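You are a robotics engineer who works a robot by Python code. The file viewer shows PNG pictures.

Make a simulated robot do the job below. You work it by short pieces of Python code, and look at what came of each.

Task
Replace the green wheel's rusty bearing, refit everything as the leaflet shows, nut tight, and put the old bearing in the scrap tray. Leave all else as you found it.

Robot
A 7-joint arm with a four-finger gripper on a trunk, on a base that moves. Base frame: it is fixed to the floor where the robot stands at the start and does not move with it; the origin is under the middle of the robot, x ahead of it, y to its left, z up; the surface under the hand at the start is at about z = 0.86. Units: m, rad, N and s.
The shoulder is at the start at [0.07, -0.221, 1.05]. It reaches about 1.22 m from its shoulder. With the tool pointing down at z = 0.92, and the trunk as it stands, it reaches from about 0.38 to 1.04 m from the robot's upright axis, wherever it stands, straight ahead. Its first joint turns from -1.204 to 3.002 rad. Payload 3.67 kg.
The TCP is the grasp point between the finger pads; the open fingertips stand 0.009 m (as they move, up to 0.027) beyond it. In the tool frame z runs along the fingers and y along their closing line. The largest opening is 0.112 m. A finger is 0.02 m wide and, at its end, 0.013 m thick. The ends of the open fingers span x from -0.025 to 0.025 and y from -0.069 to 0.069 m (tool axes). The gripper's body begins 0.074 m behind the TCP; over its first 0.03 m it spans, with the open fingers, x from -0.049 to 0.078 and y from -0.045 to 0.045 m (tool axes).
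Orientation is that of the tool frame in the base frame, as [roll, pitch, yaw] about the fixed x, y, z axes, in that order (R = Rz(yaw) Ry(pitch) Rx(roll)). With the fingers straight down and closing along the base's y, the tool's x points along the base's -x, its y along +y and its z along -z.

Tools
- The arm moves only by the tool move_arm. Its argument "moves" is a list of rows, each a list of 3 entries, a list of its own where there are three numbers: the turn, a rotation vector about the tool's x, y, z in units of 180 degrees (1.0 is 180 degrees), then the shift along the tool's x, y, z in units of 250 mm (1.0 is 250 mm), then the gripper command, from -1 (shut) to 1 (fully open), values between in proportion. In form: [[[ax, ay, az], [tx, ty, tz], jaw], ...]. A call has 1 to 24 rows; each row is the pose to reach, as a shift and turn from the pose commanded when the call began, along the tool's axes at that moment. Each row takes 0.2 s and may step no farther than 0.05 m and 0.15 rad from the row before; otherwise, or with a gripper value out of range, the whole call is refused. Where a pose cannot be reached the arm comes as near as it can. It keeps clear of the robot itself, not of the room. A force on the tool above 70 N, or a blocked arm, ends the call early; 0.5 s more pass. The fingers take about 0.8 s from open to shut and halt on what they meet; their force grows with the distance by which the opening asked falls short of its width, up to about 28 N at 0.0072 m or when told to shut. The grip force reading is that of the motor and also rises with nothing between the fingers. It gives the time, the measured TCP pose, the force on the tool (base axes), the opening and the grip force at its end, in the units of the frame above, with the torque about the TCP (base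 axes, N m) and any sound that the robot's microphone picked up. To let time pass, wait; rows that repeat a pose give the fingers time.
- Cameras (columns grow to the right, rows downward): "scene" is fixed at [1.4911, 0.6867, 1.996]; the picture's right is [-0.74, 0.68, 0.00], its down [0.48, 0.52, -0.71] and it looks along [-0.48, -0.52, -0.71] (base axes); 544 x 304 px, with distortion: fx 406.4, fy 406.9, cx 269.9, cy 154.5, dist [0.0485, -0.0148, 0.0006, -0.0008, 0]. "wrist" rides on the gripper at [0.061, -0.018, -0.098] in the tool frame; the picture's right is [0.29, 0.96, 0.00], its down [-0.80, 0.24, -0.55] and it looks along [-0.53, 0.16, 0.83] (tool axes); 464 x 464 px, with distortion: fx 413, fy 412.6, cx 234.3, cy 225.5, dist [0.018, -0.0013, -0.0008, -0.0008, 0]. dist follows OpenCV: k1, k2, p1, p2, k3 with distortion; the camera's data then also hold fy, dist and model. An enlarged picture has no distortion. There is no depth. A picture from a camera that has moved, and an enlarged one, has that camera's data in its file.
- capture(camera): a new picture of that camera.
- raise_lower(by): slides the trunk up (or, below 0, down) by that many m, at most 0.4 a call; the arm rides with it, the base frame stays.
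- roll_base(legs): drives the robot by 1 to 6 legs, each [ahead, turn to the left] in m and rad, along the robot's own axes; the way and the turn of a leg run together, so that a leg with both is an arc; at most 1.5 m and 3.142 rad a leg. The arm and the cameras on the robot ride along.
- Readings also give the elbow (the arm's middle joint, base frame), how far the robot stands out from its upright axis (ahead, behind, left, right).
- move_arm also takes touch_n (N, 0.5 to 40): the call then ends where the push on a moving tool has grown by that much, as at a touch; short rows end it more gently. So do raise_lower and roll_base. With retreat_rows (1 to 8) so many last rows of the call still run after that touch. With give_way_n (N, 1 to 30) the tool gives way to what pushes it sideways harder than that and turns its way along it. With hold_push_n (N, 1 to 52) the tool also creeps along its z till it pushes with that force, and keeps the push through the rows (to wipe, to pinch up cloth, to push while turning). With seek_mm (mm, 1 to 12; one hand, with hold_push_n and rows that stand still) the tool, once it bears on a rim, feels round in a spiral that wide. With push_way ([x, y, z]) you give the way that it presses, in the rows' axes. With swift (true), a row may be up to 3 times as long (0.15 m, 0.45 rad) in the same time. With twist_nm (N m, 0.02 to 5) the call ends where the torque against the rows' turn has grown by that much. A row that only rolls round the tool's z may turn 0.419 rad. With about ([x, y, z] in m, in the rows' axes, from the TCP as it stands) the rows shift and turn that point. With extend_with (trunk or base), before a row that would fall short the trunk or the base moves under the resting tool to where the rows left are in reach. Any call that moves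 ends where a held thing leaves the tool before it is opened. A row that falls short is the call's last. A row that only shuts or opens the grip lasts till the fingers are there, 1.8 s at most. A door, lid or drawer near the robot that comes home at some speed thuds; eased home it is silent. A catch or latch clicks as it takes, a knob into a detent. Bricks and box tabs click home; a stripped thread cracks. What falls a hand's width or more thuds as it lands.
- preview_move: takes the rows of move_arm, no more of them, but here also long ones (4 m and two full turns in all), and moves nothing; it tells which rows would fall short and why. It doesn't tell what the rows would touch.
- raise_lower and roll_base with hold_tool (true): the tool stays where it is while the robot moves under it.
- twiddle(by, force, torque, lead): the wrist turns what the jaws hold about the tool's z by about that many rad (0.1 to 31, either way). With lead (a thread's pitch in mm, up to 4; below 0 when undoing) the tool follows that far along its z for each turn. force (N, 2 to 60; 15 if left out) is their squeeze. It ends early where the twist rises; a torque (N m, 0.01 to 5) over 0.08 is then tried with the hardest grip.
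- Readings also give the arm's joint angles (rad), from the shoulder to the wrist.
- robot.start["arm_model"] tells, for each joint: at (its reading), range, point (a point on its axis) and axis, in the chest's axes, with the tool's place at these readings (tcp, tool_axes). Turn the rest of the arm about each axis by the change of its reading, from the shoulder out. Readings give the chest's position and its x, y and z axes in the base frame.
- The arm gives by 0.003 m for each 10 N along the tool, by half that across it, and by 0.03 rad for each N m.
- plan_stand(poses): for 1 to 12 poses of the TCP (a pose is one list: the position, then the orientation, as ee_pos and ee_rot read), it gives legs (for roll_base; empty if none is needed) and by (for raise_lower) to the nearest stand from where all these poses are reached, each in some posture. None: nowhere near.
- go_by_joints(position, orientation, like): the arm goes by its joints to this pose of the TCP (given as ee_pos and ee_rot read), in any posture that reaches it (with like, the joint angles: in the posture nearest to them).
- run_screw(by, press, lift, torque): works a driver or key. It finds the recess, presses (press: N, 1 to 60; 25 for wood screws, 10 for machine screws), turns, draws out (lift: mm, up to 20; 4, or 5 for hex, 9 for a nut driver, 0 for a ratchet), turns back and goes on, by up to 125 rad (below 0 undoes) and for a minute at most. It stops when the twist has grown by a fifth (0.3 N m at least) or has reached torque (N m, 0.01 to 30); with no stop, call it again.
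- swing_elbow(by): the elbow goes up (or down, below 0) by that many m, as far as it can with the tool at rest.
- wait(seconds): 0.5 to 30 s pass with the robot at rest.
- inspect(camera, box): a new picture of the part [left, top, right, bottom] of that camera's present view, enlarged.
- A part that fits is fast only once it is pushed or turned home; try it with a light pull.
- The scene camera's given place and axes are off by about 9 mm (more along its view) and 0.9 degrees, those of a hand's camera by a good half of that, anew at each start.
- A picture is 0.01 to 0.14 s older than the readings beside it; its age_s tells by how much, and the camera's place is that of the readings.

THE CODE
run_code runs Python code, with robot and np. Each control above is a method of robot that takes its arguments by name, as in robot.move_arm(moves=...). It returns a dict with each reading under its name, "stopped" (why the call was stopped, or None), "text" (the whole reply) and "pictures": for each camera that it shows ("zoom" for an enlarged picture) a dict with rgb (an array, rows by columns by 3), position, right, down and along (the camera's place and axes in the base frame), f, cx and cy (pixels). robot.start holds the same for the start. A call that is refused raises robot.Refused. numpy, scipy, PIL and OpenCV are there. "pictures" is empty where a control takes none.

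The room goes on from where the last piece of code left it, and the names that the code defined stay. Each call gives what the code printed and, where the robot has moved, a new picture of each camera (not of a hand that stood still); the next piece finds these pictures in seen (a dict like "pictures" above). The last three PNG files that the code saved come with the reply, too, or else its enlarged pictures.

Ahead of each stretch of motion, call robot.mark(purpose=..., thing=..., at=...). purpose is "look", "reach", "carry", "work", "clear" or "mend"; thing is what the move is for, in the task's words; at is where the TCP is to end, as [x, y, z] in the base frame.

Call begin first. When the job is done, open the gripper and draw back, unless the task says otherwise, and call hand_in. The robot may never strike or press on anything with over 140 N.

Request:
begin()

```text
The code runs in /workdir/runs/start0.
time_s: 0.0
ee_pos: [0.6726, -0.2938, 1.2111]
ee_rot: [3.141, 0.001, -3.141]
contact_force: [-0.6, 1.3, 0.6]
moment: [0.0, 0.0, -0.01]
gripper_width: 0.1121
grip_force: 0.1
joint angles: [2.944, 0.052, -0.091, 1.693, -0.035, -1.246, -0.089]
elbow: [0.208, -0.2554, 1.55]
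trunk travel left (down, up): [-0.498, 0.342]
robot x, y, heading: [0.0004, 0.0, 0.002]
stands out: [0.722, 0.28, 0.3, 0.373]
chest position: [0.0005, 0.0001, 1.0502]
chest axes: [[1.0, 0.0, -0.0001], [0.0, 1.0, 0.0003], [0.0001, -0.0003, 1.0]]
at 0 s; pictures: scene, wrist
```

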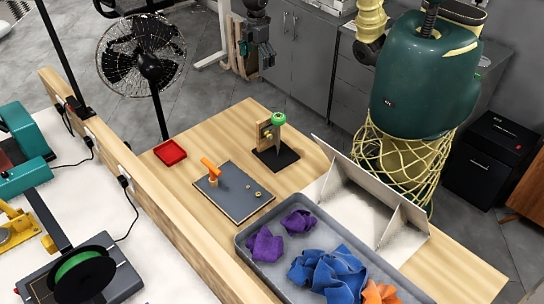

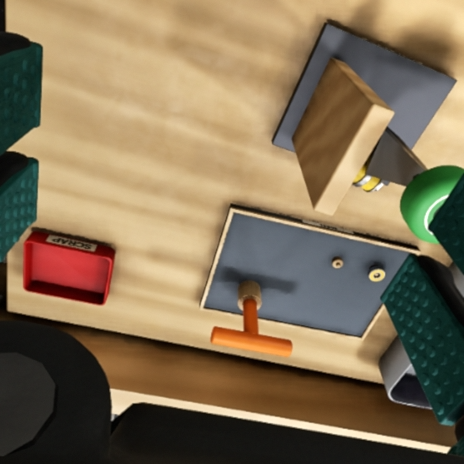

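```python
print({k:v for k,v in robot.start.items() if k not in('pictures',)})
for k,p in robot.start['pictures'].items():
    print(k,{a:b for a,b in p.items() if a!='rgb'})
from PIL import Image
def z(cam,box,name):
    r=robot.inspect(camera=cam,box=box)
    p=r['pictures']['zoom']
    Image.fromarray(p['rgb']).save(name+'.png')
    print(p['rgb'].shape,{a:b for a,b in p.items() if a!='rgb'})
    return p
a=z('scene',[235,100,315,180],'a')
b=z('scene',[185,150,285,230],'b')
c=z('scene',[290,125,450,275],'c')
```

```text
{'stopped': None, 'text': 'time_s: 0.0\nee_pos: [0.6726, -0.2938, 1.2111]\nee_rot: [3.141, 0.001, -3.141]\ncontact_force: [-0.6, 1.3, 0.6]\nmoment: [0.0, 0.0, -0.01]\ngripper_width: 0.1121\ngrip_force: 0.1\njoint angles: [2.944, 0.052, -0.091, 1.693, -0.035, -1.246, -0.089]\nelbow: [0.208, -0.2554, 1.55]\ntrunk travel left (down, up): [-0.498, 0.342]\nrobot x, y, heading: [0.0004, 0.0, 0.002]\nstands out: [0.722, 0.28, 0.3, 0.373]\nchest position: [0.0005, 0.0001, 1.0502]\nchest axes: [[1.0, 0.0, -0.0001], [0.0, 1.0, 0.0003], [0.0001, -0.0003, 1.0]]', 'time_s': 0.0, 'ee_pos': [0.6726, -0.2938, 1.2111], 'ee_rot': [3.141, 0.001, -3.141], 'contact_force': [-0.6, 1.3, 0.6], 'moment': [0.0, 0.0, -0.01], 'gripper_width': 0.1121, 'grip_force': 0.1, 'joint angles': [2.944, 0.052, -0.091, 1.693, -0.035, -1.246, -0.089], 'elbow': [0.208, -0.2554, 1.55], 'trunk travel left (down, up)': [-0.498, 0.342], 'robot x, y, heading': [0.0004, 0.0, 0.002], 'stands out': [0.722, 0.28, 0.3, 0.373], 'chest position': [0.0005, 0.0001, 1.0502], 'chest axes': [[1.0, 0.0, -0.0001], [0.0, 1.0, 0.0003], [0.0001, -0.0003, 1.0]], 'arm_model': {'at': [2.94402, 0.05149, -0.09128, 1.69384, -0.03421, -1.24634, -0.08866], 'range': [[-1.15192, 2.96706], [-0.40143, 2.56563], [-2.56563, 2.56563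], [0.03491, 2.51327], [-2.86234, 2.86234], [-2.00713, 2.00713], [-3.00197, 3.00197]], 'point': [[0.0699, -0.1358, 0.0001], [0.0699, -0.2211, 0.0002], [0.1004, -0.2291, 0.1529], [0.2074, -0.2511, 0.5021], [0.3639, -0.2663, 0.4878], [0.6721, -0.2937, 0.3838], [0.6721, -0.2937, 0.3288]], 'axis': [[0.0, -1.0, 0.0003], [0.9806, -0.0001, -0.1961], [0.1959, -0.0512, 0.9793], [0.0994, 0.9945, 0.0321], [0.9442, -0.084, -0.3185], [-0.0885, -0.9961, 0.0003], [0.0002, -0.0004, -1.0]], 'slides': [False, False, False, False, False, False, False], 'tcp': [0.6721, -0.2938, 0.1623], 'tool_axes': [[-1.0, 0.0, -0.0002], [0.0, 1.0, -0.0004], [0.0002, -0.0004, -1.0]]}}
scene {'position': array([1.4911, 0.6867, 1.996 ]), 'right': array([-0.7375,  0.6753,  0.    ]), 'down': array([ 0.4771,  0.5211, -0.7077]), 'along': array([-0.4779, -0.522 , -0.7065]), 'f': 406.4, 'cx': 269.9, 'cy': 154.5, 'fy': 406.9, 'dist': array([ 0.0485, -0.0148,  0.0006, -0.0008,  0.    ]), 'model': 'radial', 'age_s': 0.101}
wrist {'position': array([ 0.6115, -0.3125,  1.3107]), 'right': array([-0.2884,  0.9575,  0.0013]), 'down': array([0.7978, 0.2395, 0.5533]), 'along': array([ 0.5296,  0.1606, -0.8329]), 'f': 413.0, 'cx': 234.3, 'cy': 225.5, 'fy': 412.6, 'dist': array([ 0.018 , -0.0013, -0.0008, -0.0008,  0.    ]), 'model': 'radial', 'age_s': 0.028}
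(307, 544, 3) {'position': array([1.4911, 0.6867, 1.996 ]), 'right': array([-0.7375,  0.6753,  0.    ]), 'down': array([ 0.4771,  0.5211, -0.7077]), 'along': array([-0.4779, -0.522 , -0.7065]), 'f': 1562.9, 'cx': 252.2, 'cy': 209.1, 'age_s': 0.101}
(307, 544, 3) {'position': array([1.4911, 0.6867, 1.996 ]), 'right': array([-0.7375,  0.6753,  0.    ]), 'down': array([ 0.4771,  0.5211, -0.7077]), 'along': array([-0.4779, -0.522 , -0.7065]), 'f': 1566.0, 'cx': 406.1, 'cy': 17.2, 'age_s': 0.101}
(307, 544, 3) {'position': array([1.4911, 0.6867, 1.996 ]), 'right': array([-0.7375,  0.6753,  0.    ]), 'down': array([ 0.4771,  0.5211, -0.7077]), 'along': array([-0.4779, -0.522 , -0.7065]), 'f': 836.4, 'cx': 67.4, 'cy': 60.6, 'age_s': 0.101}
at 0 s; pictures: a.png, b.png, c.png
```

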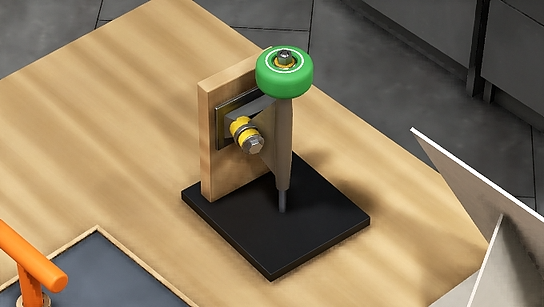

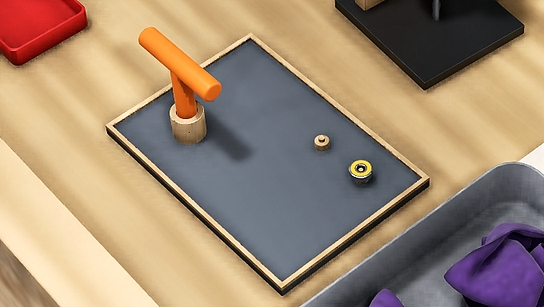

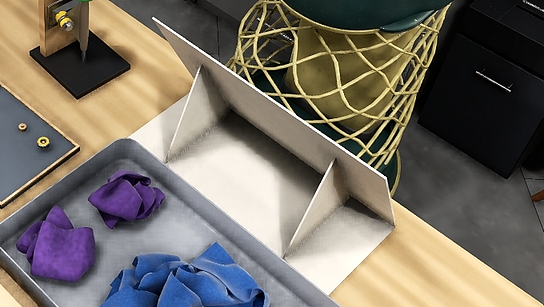

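```python
a=z('scene',[262,105,294,131],'a')
b=z('wrist',[190,190,430,370],'b')
c=z('wrist',[300,100,464,264],'c')
```

```text
(307, 544, 3) {'position': array([1.4911, 0.6867, 1.996 ]), 'right': array([-0.7375,  0.6753,  0.    ]), 'down': array([ 0.4771,  0.5211, -0.7077]), 'along': array([-0.4779, -0.522 , -0.7065]), 'f': 4809.3, 'cx': 176.1, 'cy': 584.9, 'age_s': 0.101}
(464, 464, 3) {'position': array([ 0.6115, -0.3125,  1.3107]), 'right': array([-0.2884,  0.9575,  0.0013]), 'down': array([0.7978, 0.2395, 0.5533]), 'along': array([ 0.5296,  0.1606, -0.8329]), 'f': 800.3, 'cx': 85.8, 'cy': 126.3, 'age_s': 0.028}
(464, 464, 3) {'position': array([ 0.6115, -0.3125,  1.3107]), 'right': array([-0.2884,  0.9575,  0.0013]), 'down': array([0.7978, 0.2395, 0.5533]), 'along': array([ 0.5296,  0.1606, -0.8329]), 'f': 1169.8, 'cx': -184.9, 'cy': 354.7, 'age_s': 0.028}
at 0 s; pictures: a.png, b.png, c.png
```

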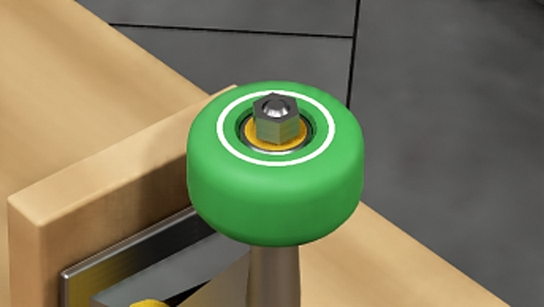

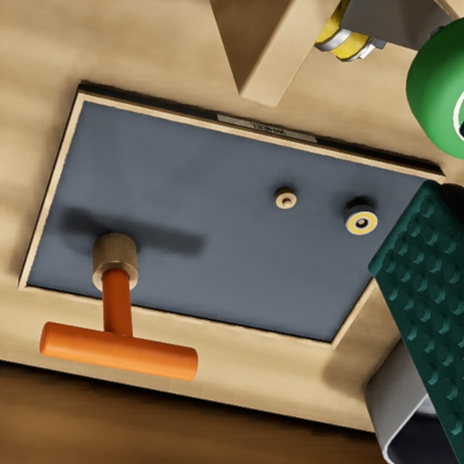

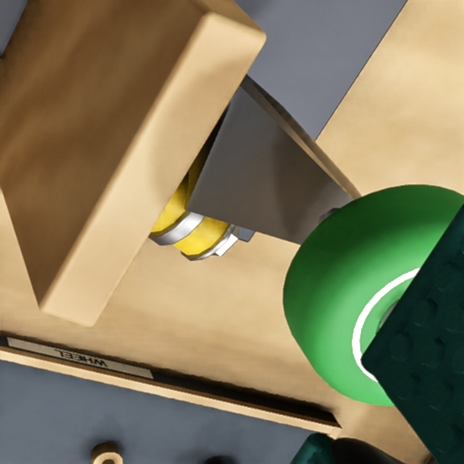

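```python
import cv2
from scipy.spatial.transform import Rotation as Rot
def ray(p,u,v):
    fx=p['f']; fy=p.get('fy',fx)
    if 'dist' in p:
        K=np.array([[fx,0,p['cx']],[0,fy,p['cy']],[0,0,1.]])
        x,y=cv2.undistortPoints(np.array([[[u,v]]],float),K,np.array(p['dist'],float))[0,0]
    else:
        x=(u-p['cx'])/fx; y=(v-p['cy'])/fy
    d=np.array(p['right'])*x+np.array(p['down'])*y+np.array(p['along'])
    return np.array(p['position'],float),d/np.linalg.norm(d)
def hit(p,u,v,zz):
    o,d=ray(p,u,v); return o+d*(zz-o[2])/d[2]
def proj(p,X):
    X=np.atleast_2d(np.array(X,float))-np.array(p['position'])
    x=X@np.array(p['right']);y=X@np.array(p['down']);w=X@np.array(p['along'])
    x=x/w;y=y/w
    if 'dist' in p:
        k1,k2,p1,p2,k3=p['dist'];r2=x*x+y*y;s=1+k1*r2+k2*r2*r2
        x,y=x*s+2*p1*x*y+p2*(r2+2*x*x),y*s+p1*(r2+2*y*y)+2*p2*x*y
    return np.c_[x*p['f']+p['cx'],y*p.get('fy',p['f'])+p['cy']]
def tri(*obs):
    A=np.zeros((3,3));b=np.zeros(3);rs=[]
    for p,u,v in obs:
        o,d=ray(p,u,v);M=np.eye(3)-np.outer(d,d);A+=M;b+=M@o;rs.append((o,M))
    X=np.linalg.solve(A,b)
    return X,[np.linalg.norm(M@(X-o)) for o,M in rs]
np.set_printoptions(precision=4,suppress=True)
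S0=robot.start['pictures']['scene'];W0=robot.start['pictures']['wrist']
print('new bearing',tri((S0,258,194),(W0,377,273)))
print('peg',tri((S0,248,187),(W0,337.5,263)))
print('mat corner',tri((S0,229.5,160),(W0,231,206)))
print('mat corner',tri((S0,192,183),(W0,200,307)))
print('mat corner',tri((S0,238,224),(W0,364,339)))
print('tray',tri((S0,170,153),(W0,68,268)))
print('wheel',tri((S0,278.5,116),(W0,450,215)))
for uv in [(311,133),(427,213),(430,237),(397,268),(303,192),(330,172)]:
    print(uv,hit(S0,*uv,0.86),hit(S0,*uv,1.0))
a=z('scene',[280,110,380,210],'a')
b=z('scene',[370,190,450,280],'b')
Image.fromarray(S0['rgb']).resize((1632,912),Image.LANCZOS).save('c.png')
```

```text
new bearing (array([ 0.9022, -0.0213,  0.8806]), [np.float64(0.0016478633312842876), np.float64(0.0016478633312844927)])
peg (array([ 0.9049, -0.0754,  0.8743]), [np.float64(0.003043112181705774), np.float64(0.003043112181705725)])
mat corner (array([ 0.8645, -0.2362,  0.8654]), [np.float64(0.004166445955362128), np.float64(0.004166445955362359)])
mat corner (array([ 1.0405, -0.2321,  0.8707]), [np.float64(0.0034755318280869077), np.float64(0.003475531828087006)])
mat corner (array([1.0325, 0.0262, 0.8741]), [np.float64(0.0015428917911723481), np.float64(0.0015428917911725168)])
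tray (array([ 1.0154, -0.4194,  0.874 ]), [np.float64(0.005640975873326686), np.float64(0.005640975873326773)])
wheel (array([ 0.7123, -0.123 ,  1.068 ]), [np.float64(0.0031163337177937227), np.float64(0.0031163337177936424)])
(311, 133) [ 0.5104 -0.1304  0.86  ] [ 0.6312 -0.0297  1.    ]
(427, 213) [0.5161 0.4216 0.86  ] [0.6363 0.4543 1.    ]
(430, 237) [0.594  0.4814 0.86  ] [0.7045 0.5067 1.    ]
(397, 268) [0.7673 0.475  0.86  ] [0.8565 0.5011 1.    ]
(303, 192) [0.7639 0.0698 0.86  ] [0.8535 0.1458 1.    ]
(330, 172) [0.618  0.0703 0.86  ] [0.7256 0.1463 1.    ]
(307, 544, 3) {'position': array([1.4911, 0.6867, 1.996 ]), 'right': array([-0.7375,  0.6753,  0.    ]), 'down': array([ 0.4771,  0.5211, -0.7077]), 'along': array([-0.4779, -0.522 , -0.7065]), 'f': 1251.6, 'cx': 87.3, 'cy': 136.6, 'age_s': 0.101}
(307, 544, 3) {'position': array([1.4911, 0.6867, 1.996 ]), 'right': array([-0.7375,  0.6753,  0.    ]), 'down': array([ 0.4771,  0.5211, -0.7077]), 'along': array([-0.4779, -0.522 , -0.7065]), 'f': 1397.5, 'cx': -206.1, 'cy': -120.7, 'age_s': 0.101}
at 0 s; pictures: a.png, b.png, c.png
```

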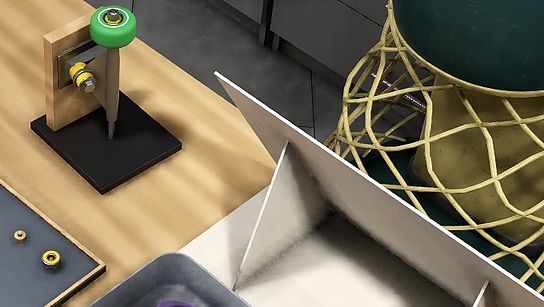

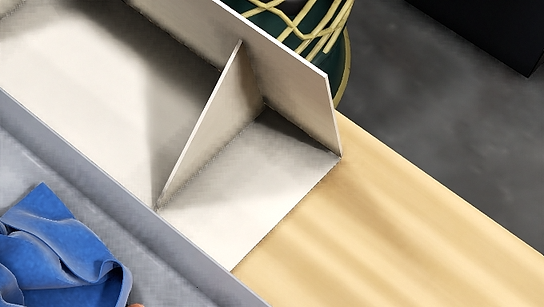

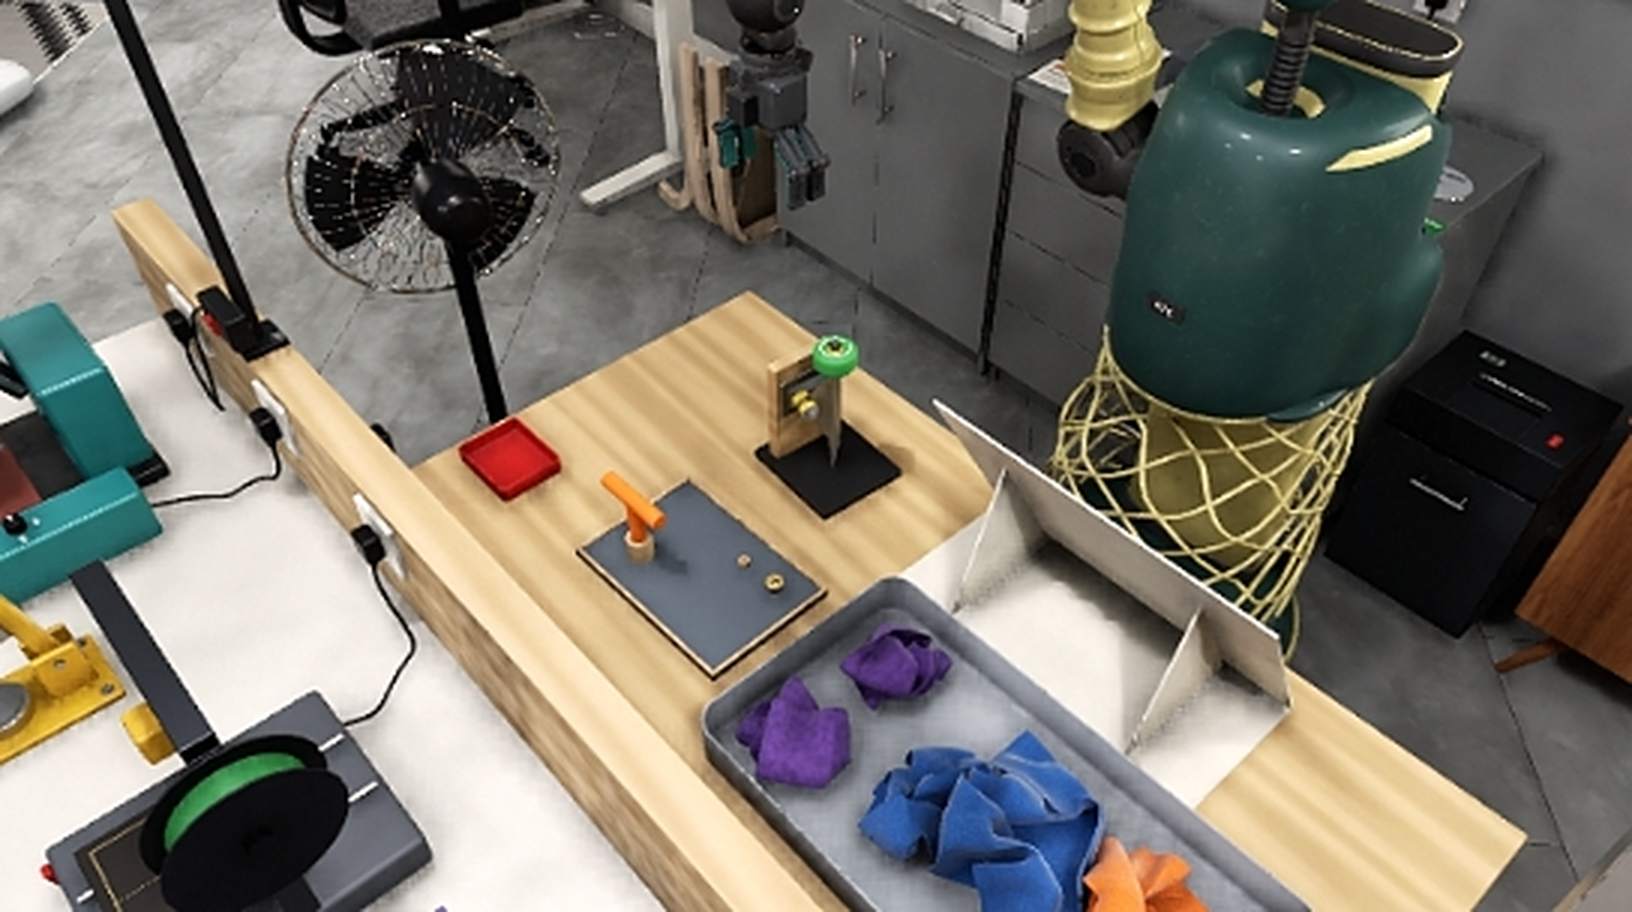

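```python
def Rof(r): return Rot.from_euler('xyz',r).as_matrix()
RD=np.array([[-1,0,0],[0,1,0],[0,0,-1.]])
def Rz(a): return Rot.from_euler('z',a).as_matrix()
def down(yaw_deg): return Rz(np.radians(yaw_deg))@RD
class St: pass
st=St(); st.last=robot.start
st.p=np.array(robot.start['ee_pos']); st.R=Rof(robot.start['ee_rot']); st.jaw=1.0
def jaw_of(w): return float(np.clip(2*w/0.112-1,-1,1))
def show(r):
    print({k:r.get(k) for k in ('time_s','ee_pos','ee_rot','contact_force','moment','gripper_width','grip_force','joint angles','stopped')})
    ex=[l for l in r['text'].split('\n') if not l.startswith(('time_s','ee_','contact_force','moment','gripper_w','grip_f','joint ang','elbow','trunk','robot x','stands','chest'))]
    if ex: print(ex)
def sync(r):
    st.last=r; st.p=np.array(r['ee_pos']); st.R=Rof(r['ee_rot'])
def rows_of(poses):
    rows=[]
    for p,R,j in poses:
        rv=Rot.from_matrix(st.R.T@R).as_rotvec()/np.pi
        t=st.R.T@(np.array(p)-st.p)/0.25
        rows.append([rv.tolist(),t.tolist(),float(j)])
    return rows
def interp(wps,step=0.04,astep=0.13):
    out=[];p0,R0,j0=st.p,st.R,st.jaw
    for w in wps:
        p1=np.array(w[0],float);R1=R0 if w[1] is None else w[1];j1=j0 if w[2] is None else w[2]
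        s=w[3] if len(w)>3 else step
        rv=Rot.from_matrix(R0.T@R1).as_rotvec()
        n=int(max(1,np.ceil(np.linalg.norm(p1-p0)/s),np.ceil(np.linalg.norm(rv)/astep)))
        for i in range(1,n+1):
            f=i/n; out.append((p0+(p1-p0)*f,R0@Rot.from_rotvec(rv*f).as_matrix(),j0+(j1-j0)*f))
        p0,R0,j0=p1,R1,j1
    return out
def go(wps,step=0.04,preview=False,quiet=False,**kw):
    poses=interp(wps,step)
    if preview:
        print(len(poses)); print(robot.preview_move(moves=rows_of(poses[-24:]))['text']); return
    while poses:
        ch,poses=poses[:24],poses[24:]
        r=robot.move_arm(moves=rows_of(ch),**kw)
        st.last=r; st.jaw=ch[-1][2]
        if r['stopped'] or any(k in kw for k in('hold_push_n','give_way_n')):
            sync(r)
            if r['stopped']: break
        else:
            st.p,st.R=ch[-1][0],ch[-1][1]
    if not quiet: show(r); print('cmd',st.p)
    return r
tgt=[0.42,0.04,1.21]
go([(tgt,down(26),None)],preview=True)
```

```text
11
every row is in reach
at 0 s; pictures: scene, wrist
```

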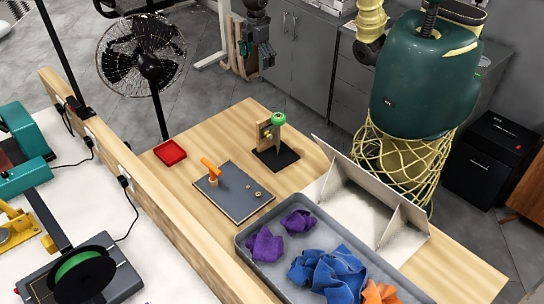

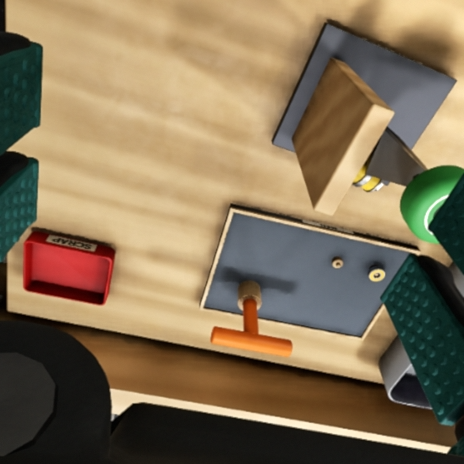

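```python
R0=Rof(robot.start['ee_rot'])
CAMR={k:R0.T@W0[k] for k in('right','down','along')}
CAMP=R0.T@(W0['position']-np.array(robot.start['ee_pos']))
print(CAMP,CAMR)
def wcam(p,R):
    d={k:W0[k] for k in('f','fy','cx','cy','dist')}
    d['position']=np.array(p)+R@CAMP
    for k in CAMR: d[k]=R@CAMR[k]
    return d
L=[[0.59,0.0,0.86],[0.59,0.48,0.86],[0.66,0.47,1.03],[0.66,0.0,1.03]]
def tilt(yaw,t): return Rz(np.radians(yaw))@Rot.from_euler('y',-np.radians(t)).as_matrix()@RD
for p,R in [([0.42,0.04,1.21],down(26)),([0.42,0.04,1.24],tilt(24,15)),([0.42,0.08,1.26],tilt(18,15)),([0.42,0.0,1.22],tilt(30,15))]:
    print(proj(wcam(p,R),L).round())
go([([0.42,0.02,1.23],tilt(27,15),None)],preview=True)
```

```text
[ 0.061  -0.0186 -0.0997] {'right': array([ 0.2878,  0.9577, -0.001 ]), 'down': array([-0.7985,  0.2394, -0.5524]), 'along': array([-0.5289,  0.1598,  0.8335])}
[[105. 124.]
 [368. 327.]
 [355. 453.]
 [  6. 253.]]
[[132.  24.]
 [391. 229.]
 [366. 338.]
 [ 52. 159.]]
[[116.   8.]
 [404. 200.]
 [382. 311.]
 [ 42. 141.]]
[[146.  46.]
 [375. 258.]
 [346. 363.]
 [ 60. 181.]]
11
every row is in reach
at 0 s; pictures: scene, wrist
```

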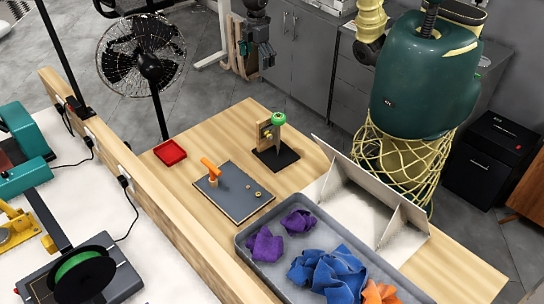

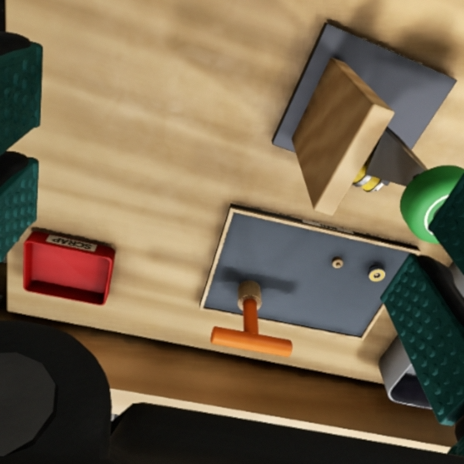

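```python
tgt=[0.43,0.03,1.23]
robot.mark(purpose='look',thing='leaflet',at=tgt)
r=go([(tgt,tilt(27,15),None)])
W1=r['pictures']['wrist'] if 'wrist' in r['pictures'] else robot.capture(camera='wrist')['pictures']['wrist']
print(r['pictures'].keys())
Image.fromarray(W1['rgb']).rotate(180).resize((928,928),Image.LANCZOS).save('a.png')
```

```text
{'time_s': 6.5, 'ee_pos': [0.4267, 0.0296, 1.2336], 'ee_rot': [-3.141, 0.258, -2.669], 'contact_force': [-0.2, 0.4, 0.3], 'moment': [-0.01, 0.0, 0.03], 'gripper_width': 0.1121, 'grip_force': 0.2, 'joint angles': [2.602, 0.574, 1.443, 2.131, -0.827, -1.386, 1.025], 'stopped': None}
["joints allow a turn about the tool's z of: [2.269, -4.363]"]
cmd [0.43 0.03 1.23]
dict_keys([])
at 7 s; pictures: scene, wrist, a.png
```

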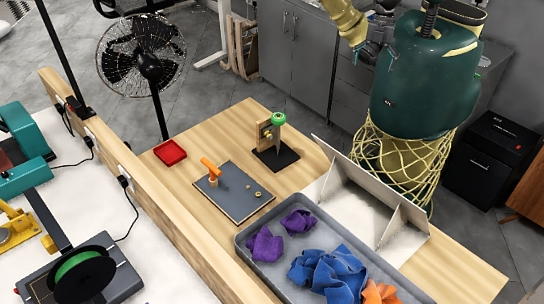

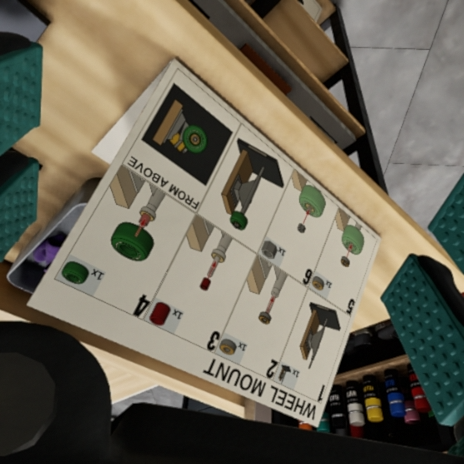

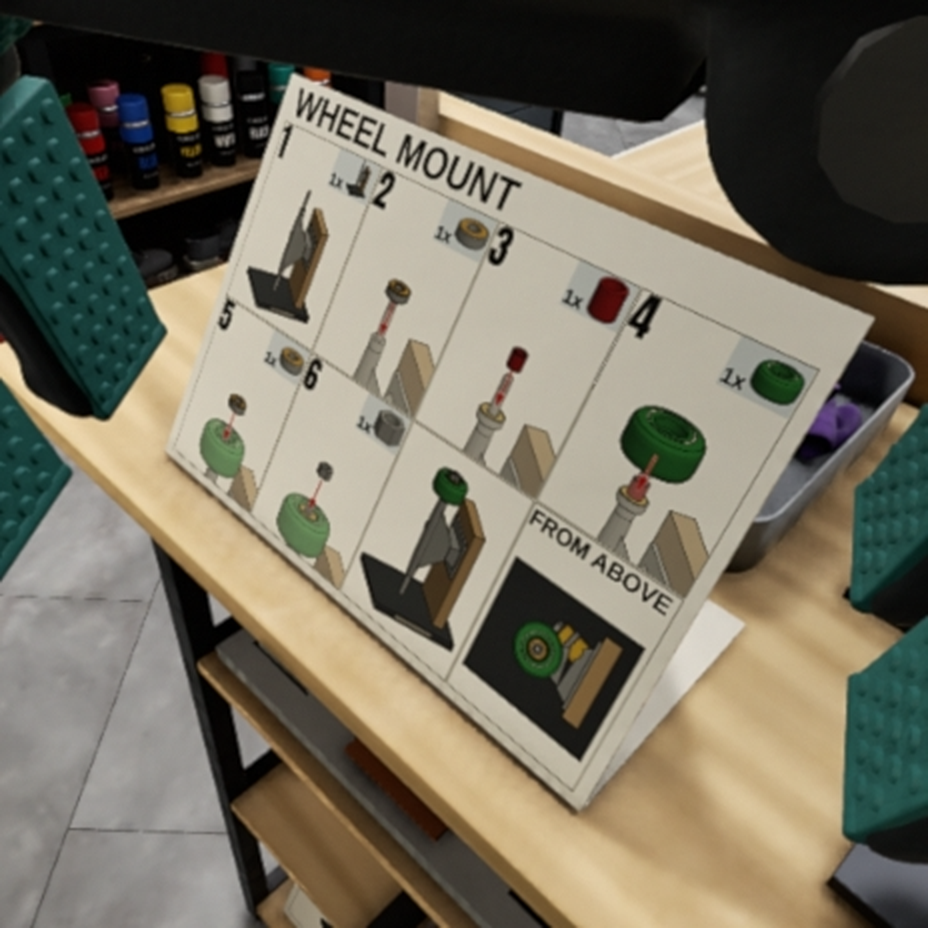

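```python
def zz(cam,box):
    return robot.inspect(camera=cam,box=[int(round(v)) for v in box])['pictures']['zoom']
# mosaic rectified leaflet
src=np.float32([[317,428],[28,306],[174,59],[381,236]])
Wd,Hd=2000,1200
# undistorted normalised corners
def nrm(p,u,v):
    o,d=ray(p,u,v); return [d@p['right']/(d@p['along']),d@p['down']/(d@p['along'])]
Hn=cv2.getPerspectiveTransform(np.float32([nrm(W1,*s) for s in src]),np.float32([[0,0],[Wd,0],[Wd,Hd],[0,Hd]]))
out=np.zeros((Hd,Wd,3),np.uint8)
for x0 in range(20,385,75):
    for y0 in range(50,430,75):
        p=zz('wrist',[x0,y0,min(464,x0+85),min(464,y0+85)])
        K=np.array([[p['f'],0,p['cx']],[0,p['f'],p['cy']],[0,0,1]])
        Hh=Hn@np.linalg.inv(K)
        w=cv2.warpPerspective(p['rgb'],Hh,(Wd,Hd),flags=cv2.INTER_CUBIC)
        m=np.zeros(p['rgb'].shape[:2],np.uint8);m[4:-4,4:-4]=255
        m=cv2.warpPerspective(m,Hh,(Wd,Hd))>250
        out[m]=w[m]
Image.fromarray(out).save('a.png')
Image.fromarray(out[130:680,480:]).save('b.png')
Image.fromarray(out[650:,:1000]).resize((1500,825)).save('c.png')
```

```text
at 7 s; pictures: a.png, b.png, c.png
```

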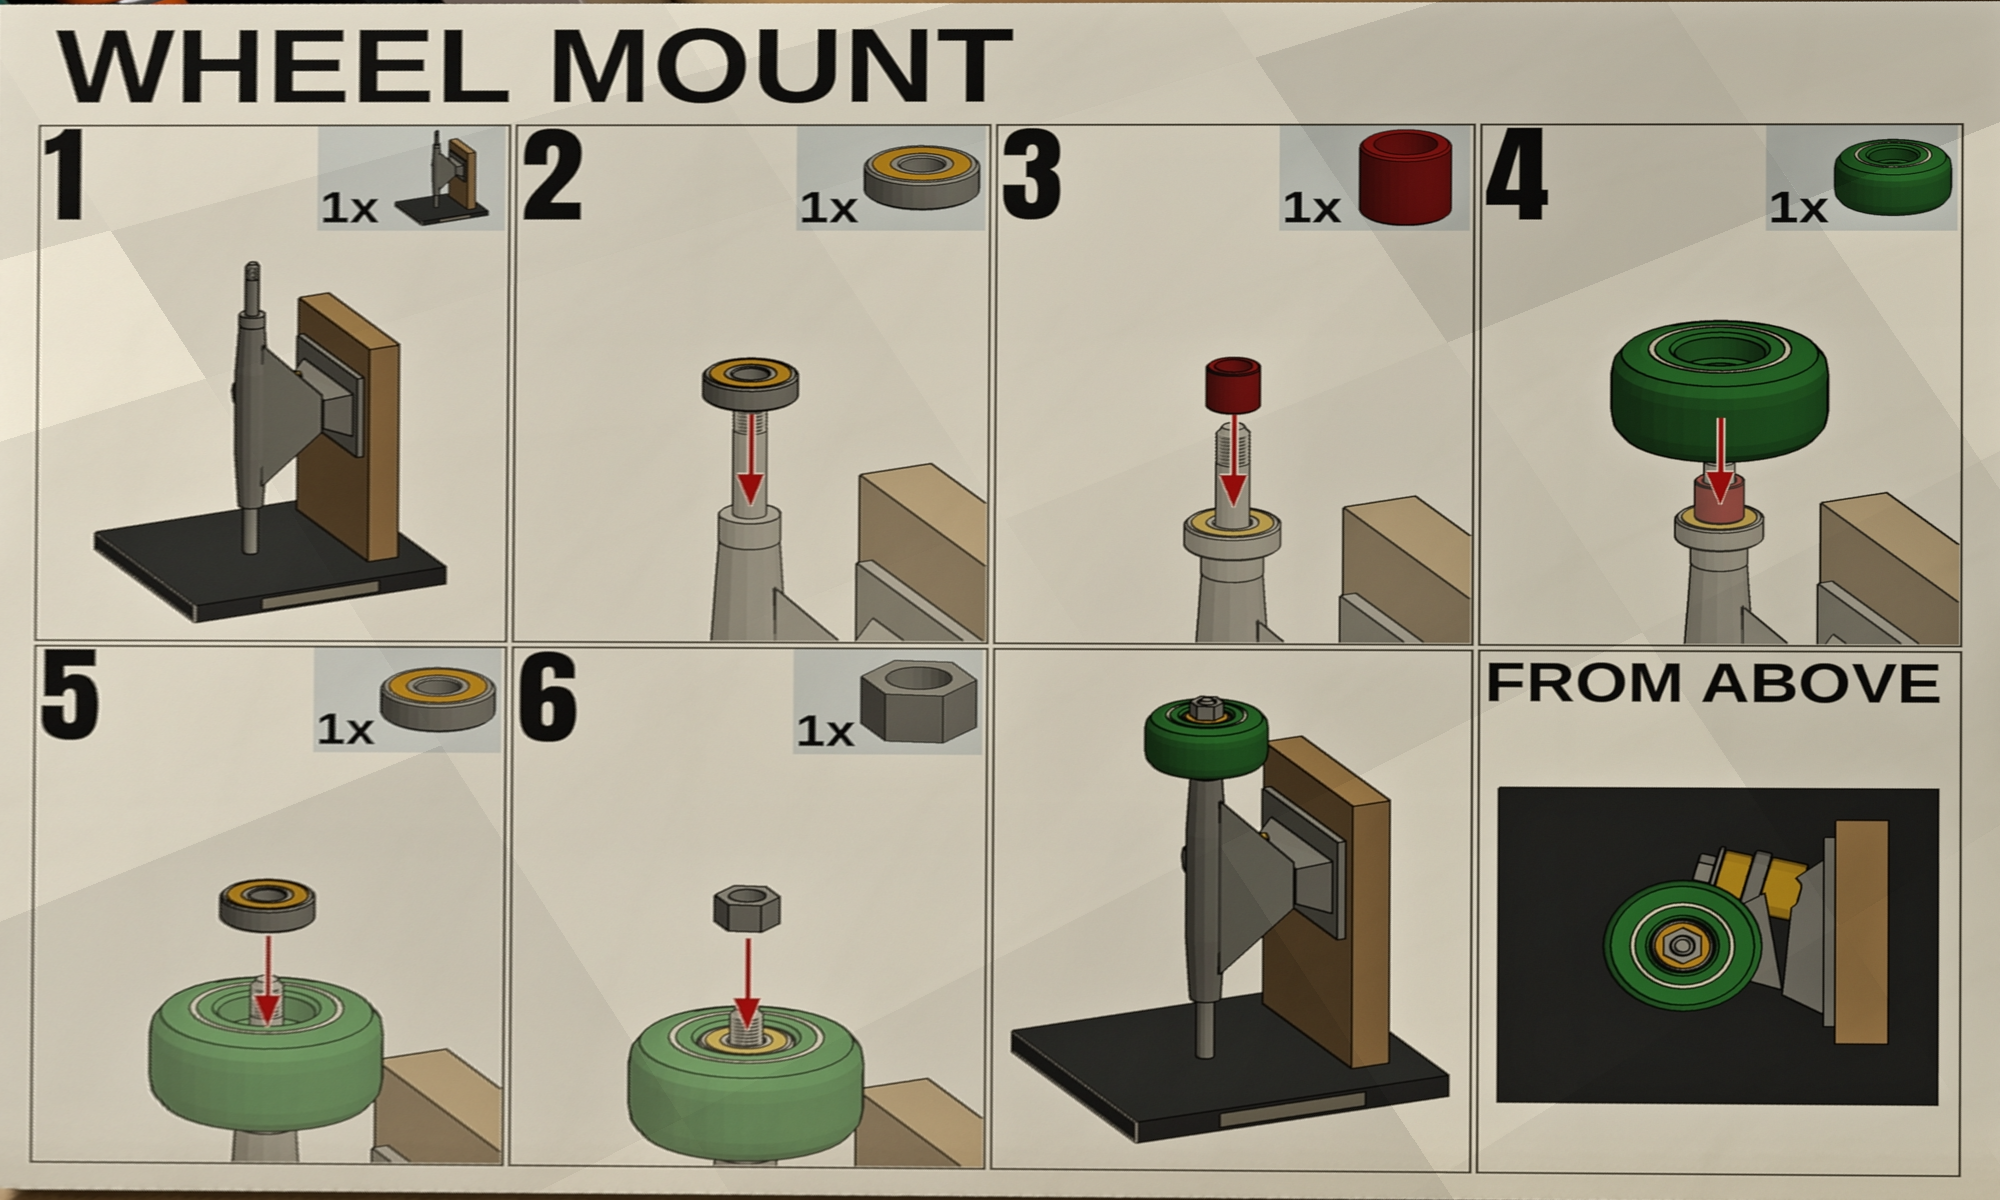

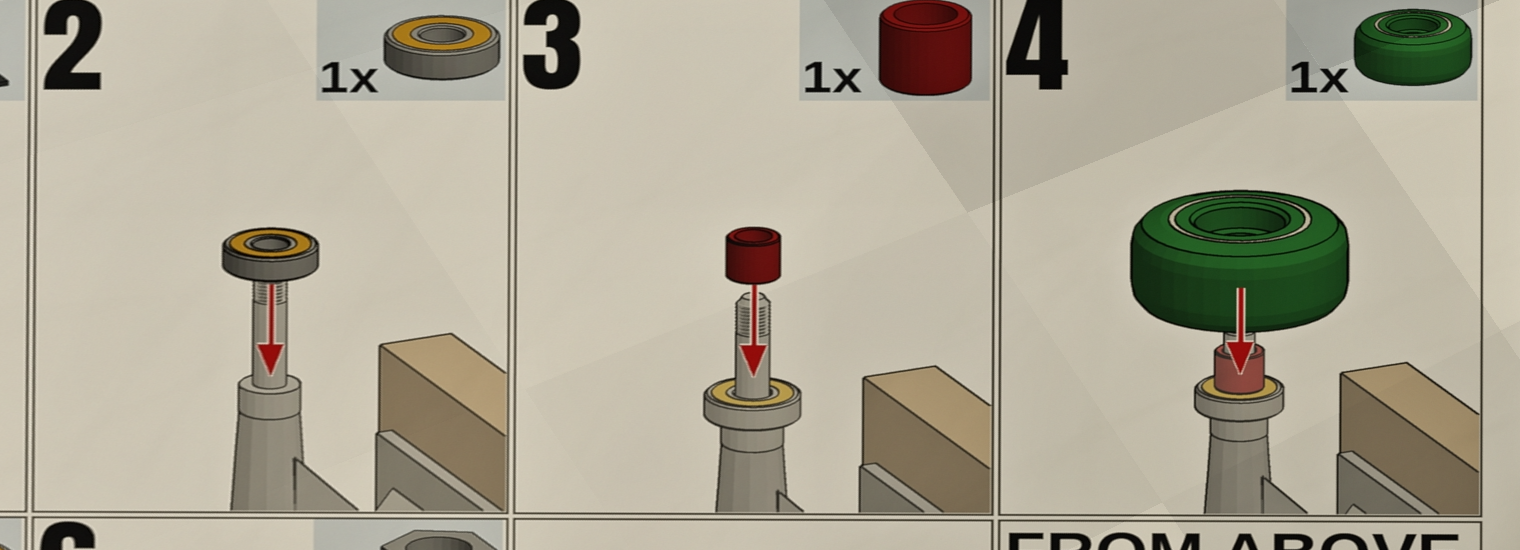

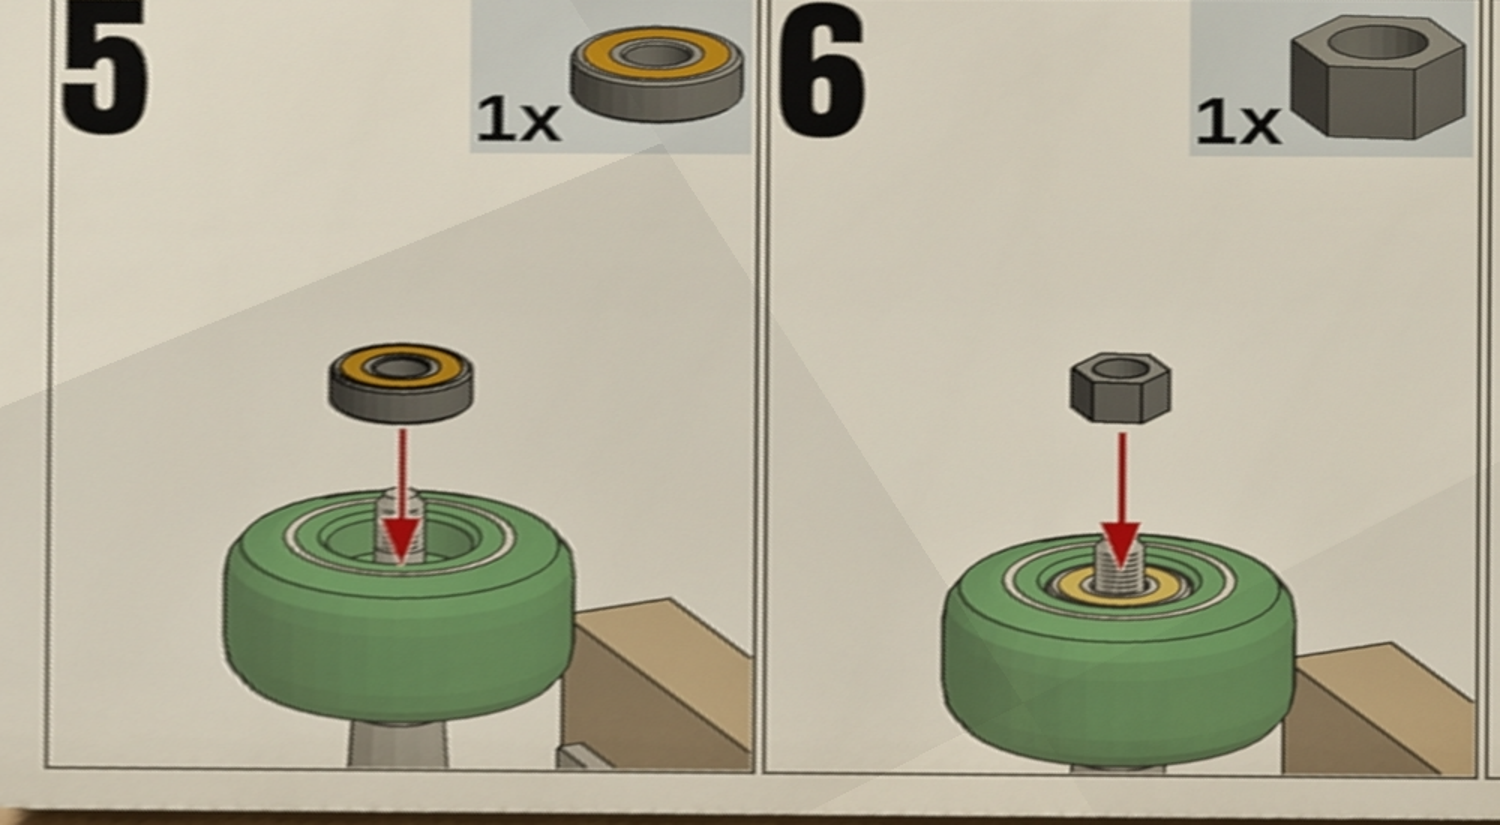

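```python
print(st.last['text'])
R1=Rof(st.last['ee_rot'])
print(R1.T@(W1['position']-np.array(st.last['ee_pos'])),{k:R1.T@W1[k] for k in('right','down','along')})
for i in range(2):
    c=robot.capture(camera='wrist'); print({k:v for k,v in c.items() if k!='pictures'}); print({a:b for a,b in c['pictures']['wrist'].items() if a!='rgb'})
print([repr(v) for v in c['pictures']['wrist']['position']])
AM=robot.start['arm_model']
def fk(r):
    q=np.array(r['joint angles']);T=np.eye(4)
    for i in range(7):
        Rr=Rot.from_rotvec(np.array(AM['axis'][i])/np.linalg.norm(AM['axis'][i])*(q[i]-AM['at'][i])).as_matrix()
        M=np.eye(4);M[:3,:3]=Rr;M[:3,3]=np.array(AM['point'][i])-Rr@np.array(AM['point'][i]);T=T@M
    C=np.array(r['chest axes']).T
    p=C@(T[:3,:3]@np.array(AM['tcp'])+T[:3,3])+np.array(r['chest position'])
    return p,Rot.from_matrix(C@T[:3,:3]@np.array(AM['tool_axes']).T).as_euler('xyz')
print(fk(st.last))
def sv(p,name,s=1):
    im=Image.fromarray(p['rgb']); im.resize((int(im.width*s),int(im.height*s)),Image.BICUBIC).save(name+'.png')
Sw=zz('scene',[190,152,235,192]); sv(Sw,'a',2)
Sb=zz('scene',[238,178,268,202]); sv(Sb,'b',2)
Sn=zz('scene',[268,108,288,124]); sv(Sn,'c',2)
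```

```text
time_s: 6.5
ee_pos: [0.4267, 0.0296, 1.2336]
ee_rot: [-3.141, 0.258, -2.669]
contact_force: [-0.2, 0.4, 0.3]
moment: [-0.01, 0.0, 0.03]
gripper_width: 0.1121
grip_force: 0.2
joint angles: [2.602, 0.574, 1.443, 2.131, -0.827, -1.386, 1.025]
elbow: [0.3075, -0.473, 1.4392]
joints allow a turn about the tool's z of: [2.269, -4.363]
trunk travel left (down, up): [-0.498, 0.342]
robot x, y, heading: [0.0004, 0.0, 0.002]
stands out: [0.482, 0.28, 0.3, 0.553]
chest position: [0.0004, 0.0003, 1.0503]
chest axes: [[1.0, 0.0, 0.0], [0.0, 1.0, 0.0001], [0.0, -0.0001, 1.0]]
[ 0.0596 -0.019  -0.0983] {'right': array([ 0.2883,  0.9576, -0.0006]), 'down': array([-0.7967,  0.2396, -0.5547]), 'along': array([-0.5309,  0.1605,  0.8321])}
{'stopped': None, 'text': 'taken', 'taken': ''}
{'position': array([ 0.3617, -0.0249,  1.3135]), 'right': array([-0.6841,  0.7257, -0.0735]), 'down': array([0.4507, 0.4999, 0.7395]), 'along': array([ 0.5733,  0.4728, -0.6692]), 'f': 413.0, 'cx': 234.3, 'cy': 225.5, 'fy': 412.6, 'dist': array([ 0.018 , -0.0013, -0.0008, -0.0008,  0.    ]), 'model': 'radial', 'age_s': 0.033}
{'stopped': None, 'text': 'taken', 'taken': ''}
{'position': array([ 0.3617, -0.0249,  1.3135]), 'right': array([-0.6841,  0.7257, -0.0735]), 'down': array([0.4507, 0.4999, 0.7395]), 'along': array([ 0.5733,  0.4728, -0.6692]), 'f': 413.0, 'cx': 234.3, 'cy': 225.5, 'fy': 412.6, 'dist': array([ 0.018 , -0.0013, -0.0008, -0.0008,  0.    ]), 'model': 'radial', 'age_s': 0.033}
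['np.float64(0.3617)', 'np.float64(-0.0249)', 'np.float64(1.3135)']
(array([0.427 , 0.0297, 1.233 ]), array([-3.1414,  0.2593, -2.6681]))
at 7 s; pictures: a.png, b.png, c.png
```

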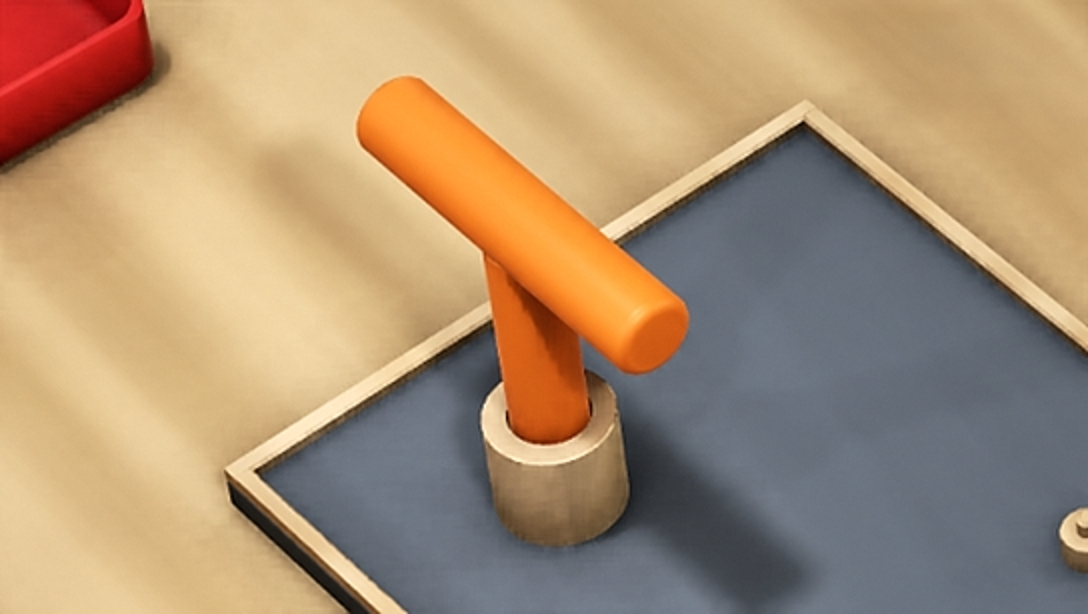

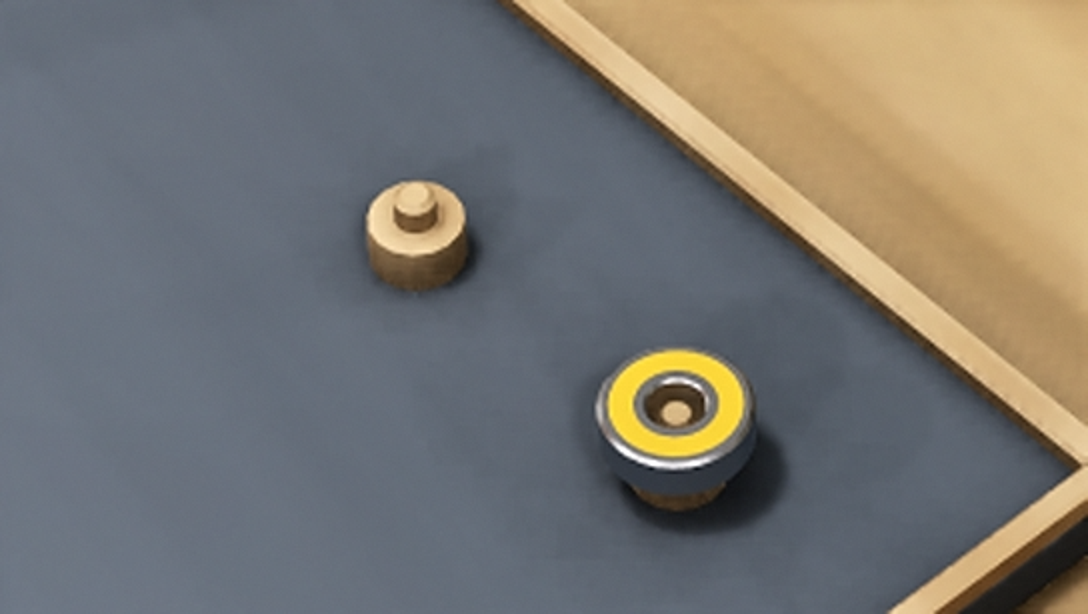

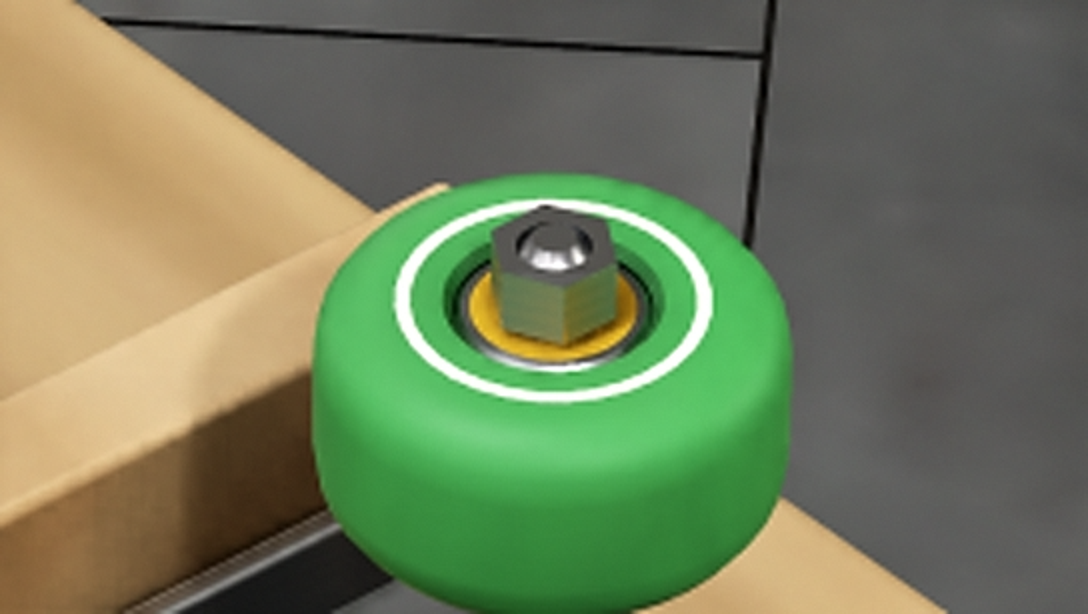

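```python
g=zz('scene',[355,10,425,80]); sv(g,'a',2)
gl=zz('wrist',[0,20,260,280]); sv(gl,'b',2)
gr=zz('wrist',[164,164,464,464]); sv(gr,'c',2)
for X in [(0,0,0),(0,0.056,0.009),(0.025,0.056,0.009),(0.005,0.056,0.009),(-0.005,0.056,0.009),(-0.025,0.056,0.009),(0.025,-0.056,0.009),(0.005,-0.056,0.009),(-0.005,-0.056,0.009),(-0.025,-0.056,0.009)]:
    print(X,proj(wcam([0,0,0],np.eye(3)),X))
```

```text
(0, 0, 0) [[234.8393 218.9283]]
(0, 0.056, 0.009) [[399.3962 245.5374]]
(0.025, 0.056, 0.009) [[442.2181 179.6939]]
(0.005, 0.056, 0.009) [[407.2489 233.4424]]
(-0.005, 0.056, 0.009) [[391.8549 257.1617]]
(-0.025, 0.056, 0.009) [[364.4476 299.4831]]
(0.025, -0.056, 0.009) [[48.3668 64.0765]]
(0.005, -0.056, 0.009) [[ 45.0016 137.3315]]
(-0.005, -0.056, 0.009) [[ 43.4784 168.9843]]
(-0.025, -0.056, 0.009) [[ 40.7039 224.4813]]
at 7 s; pictures: a.png, b.png, c.png
```

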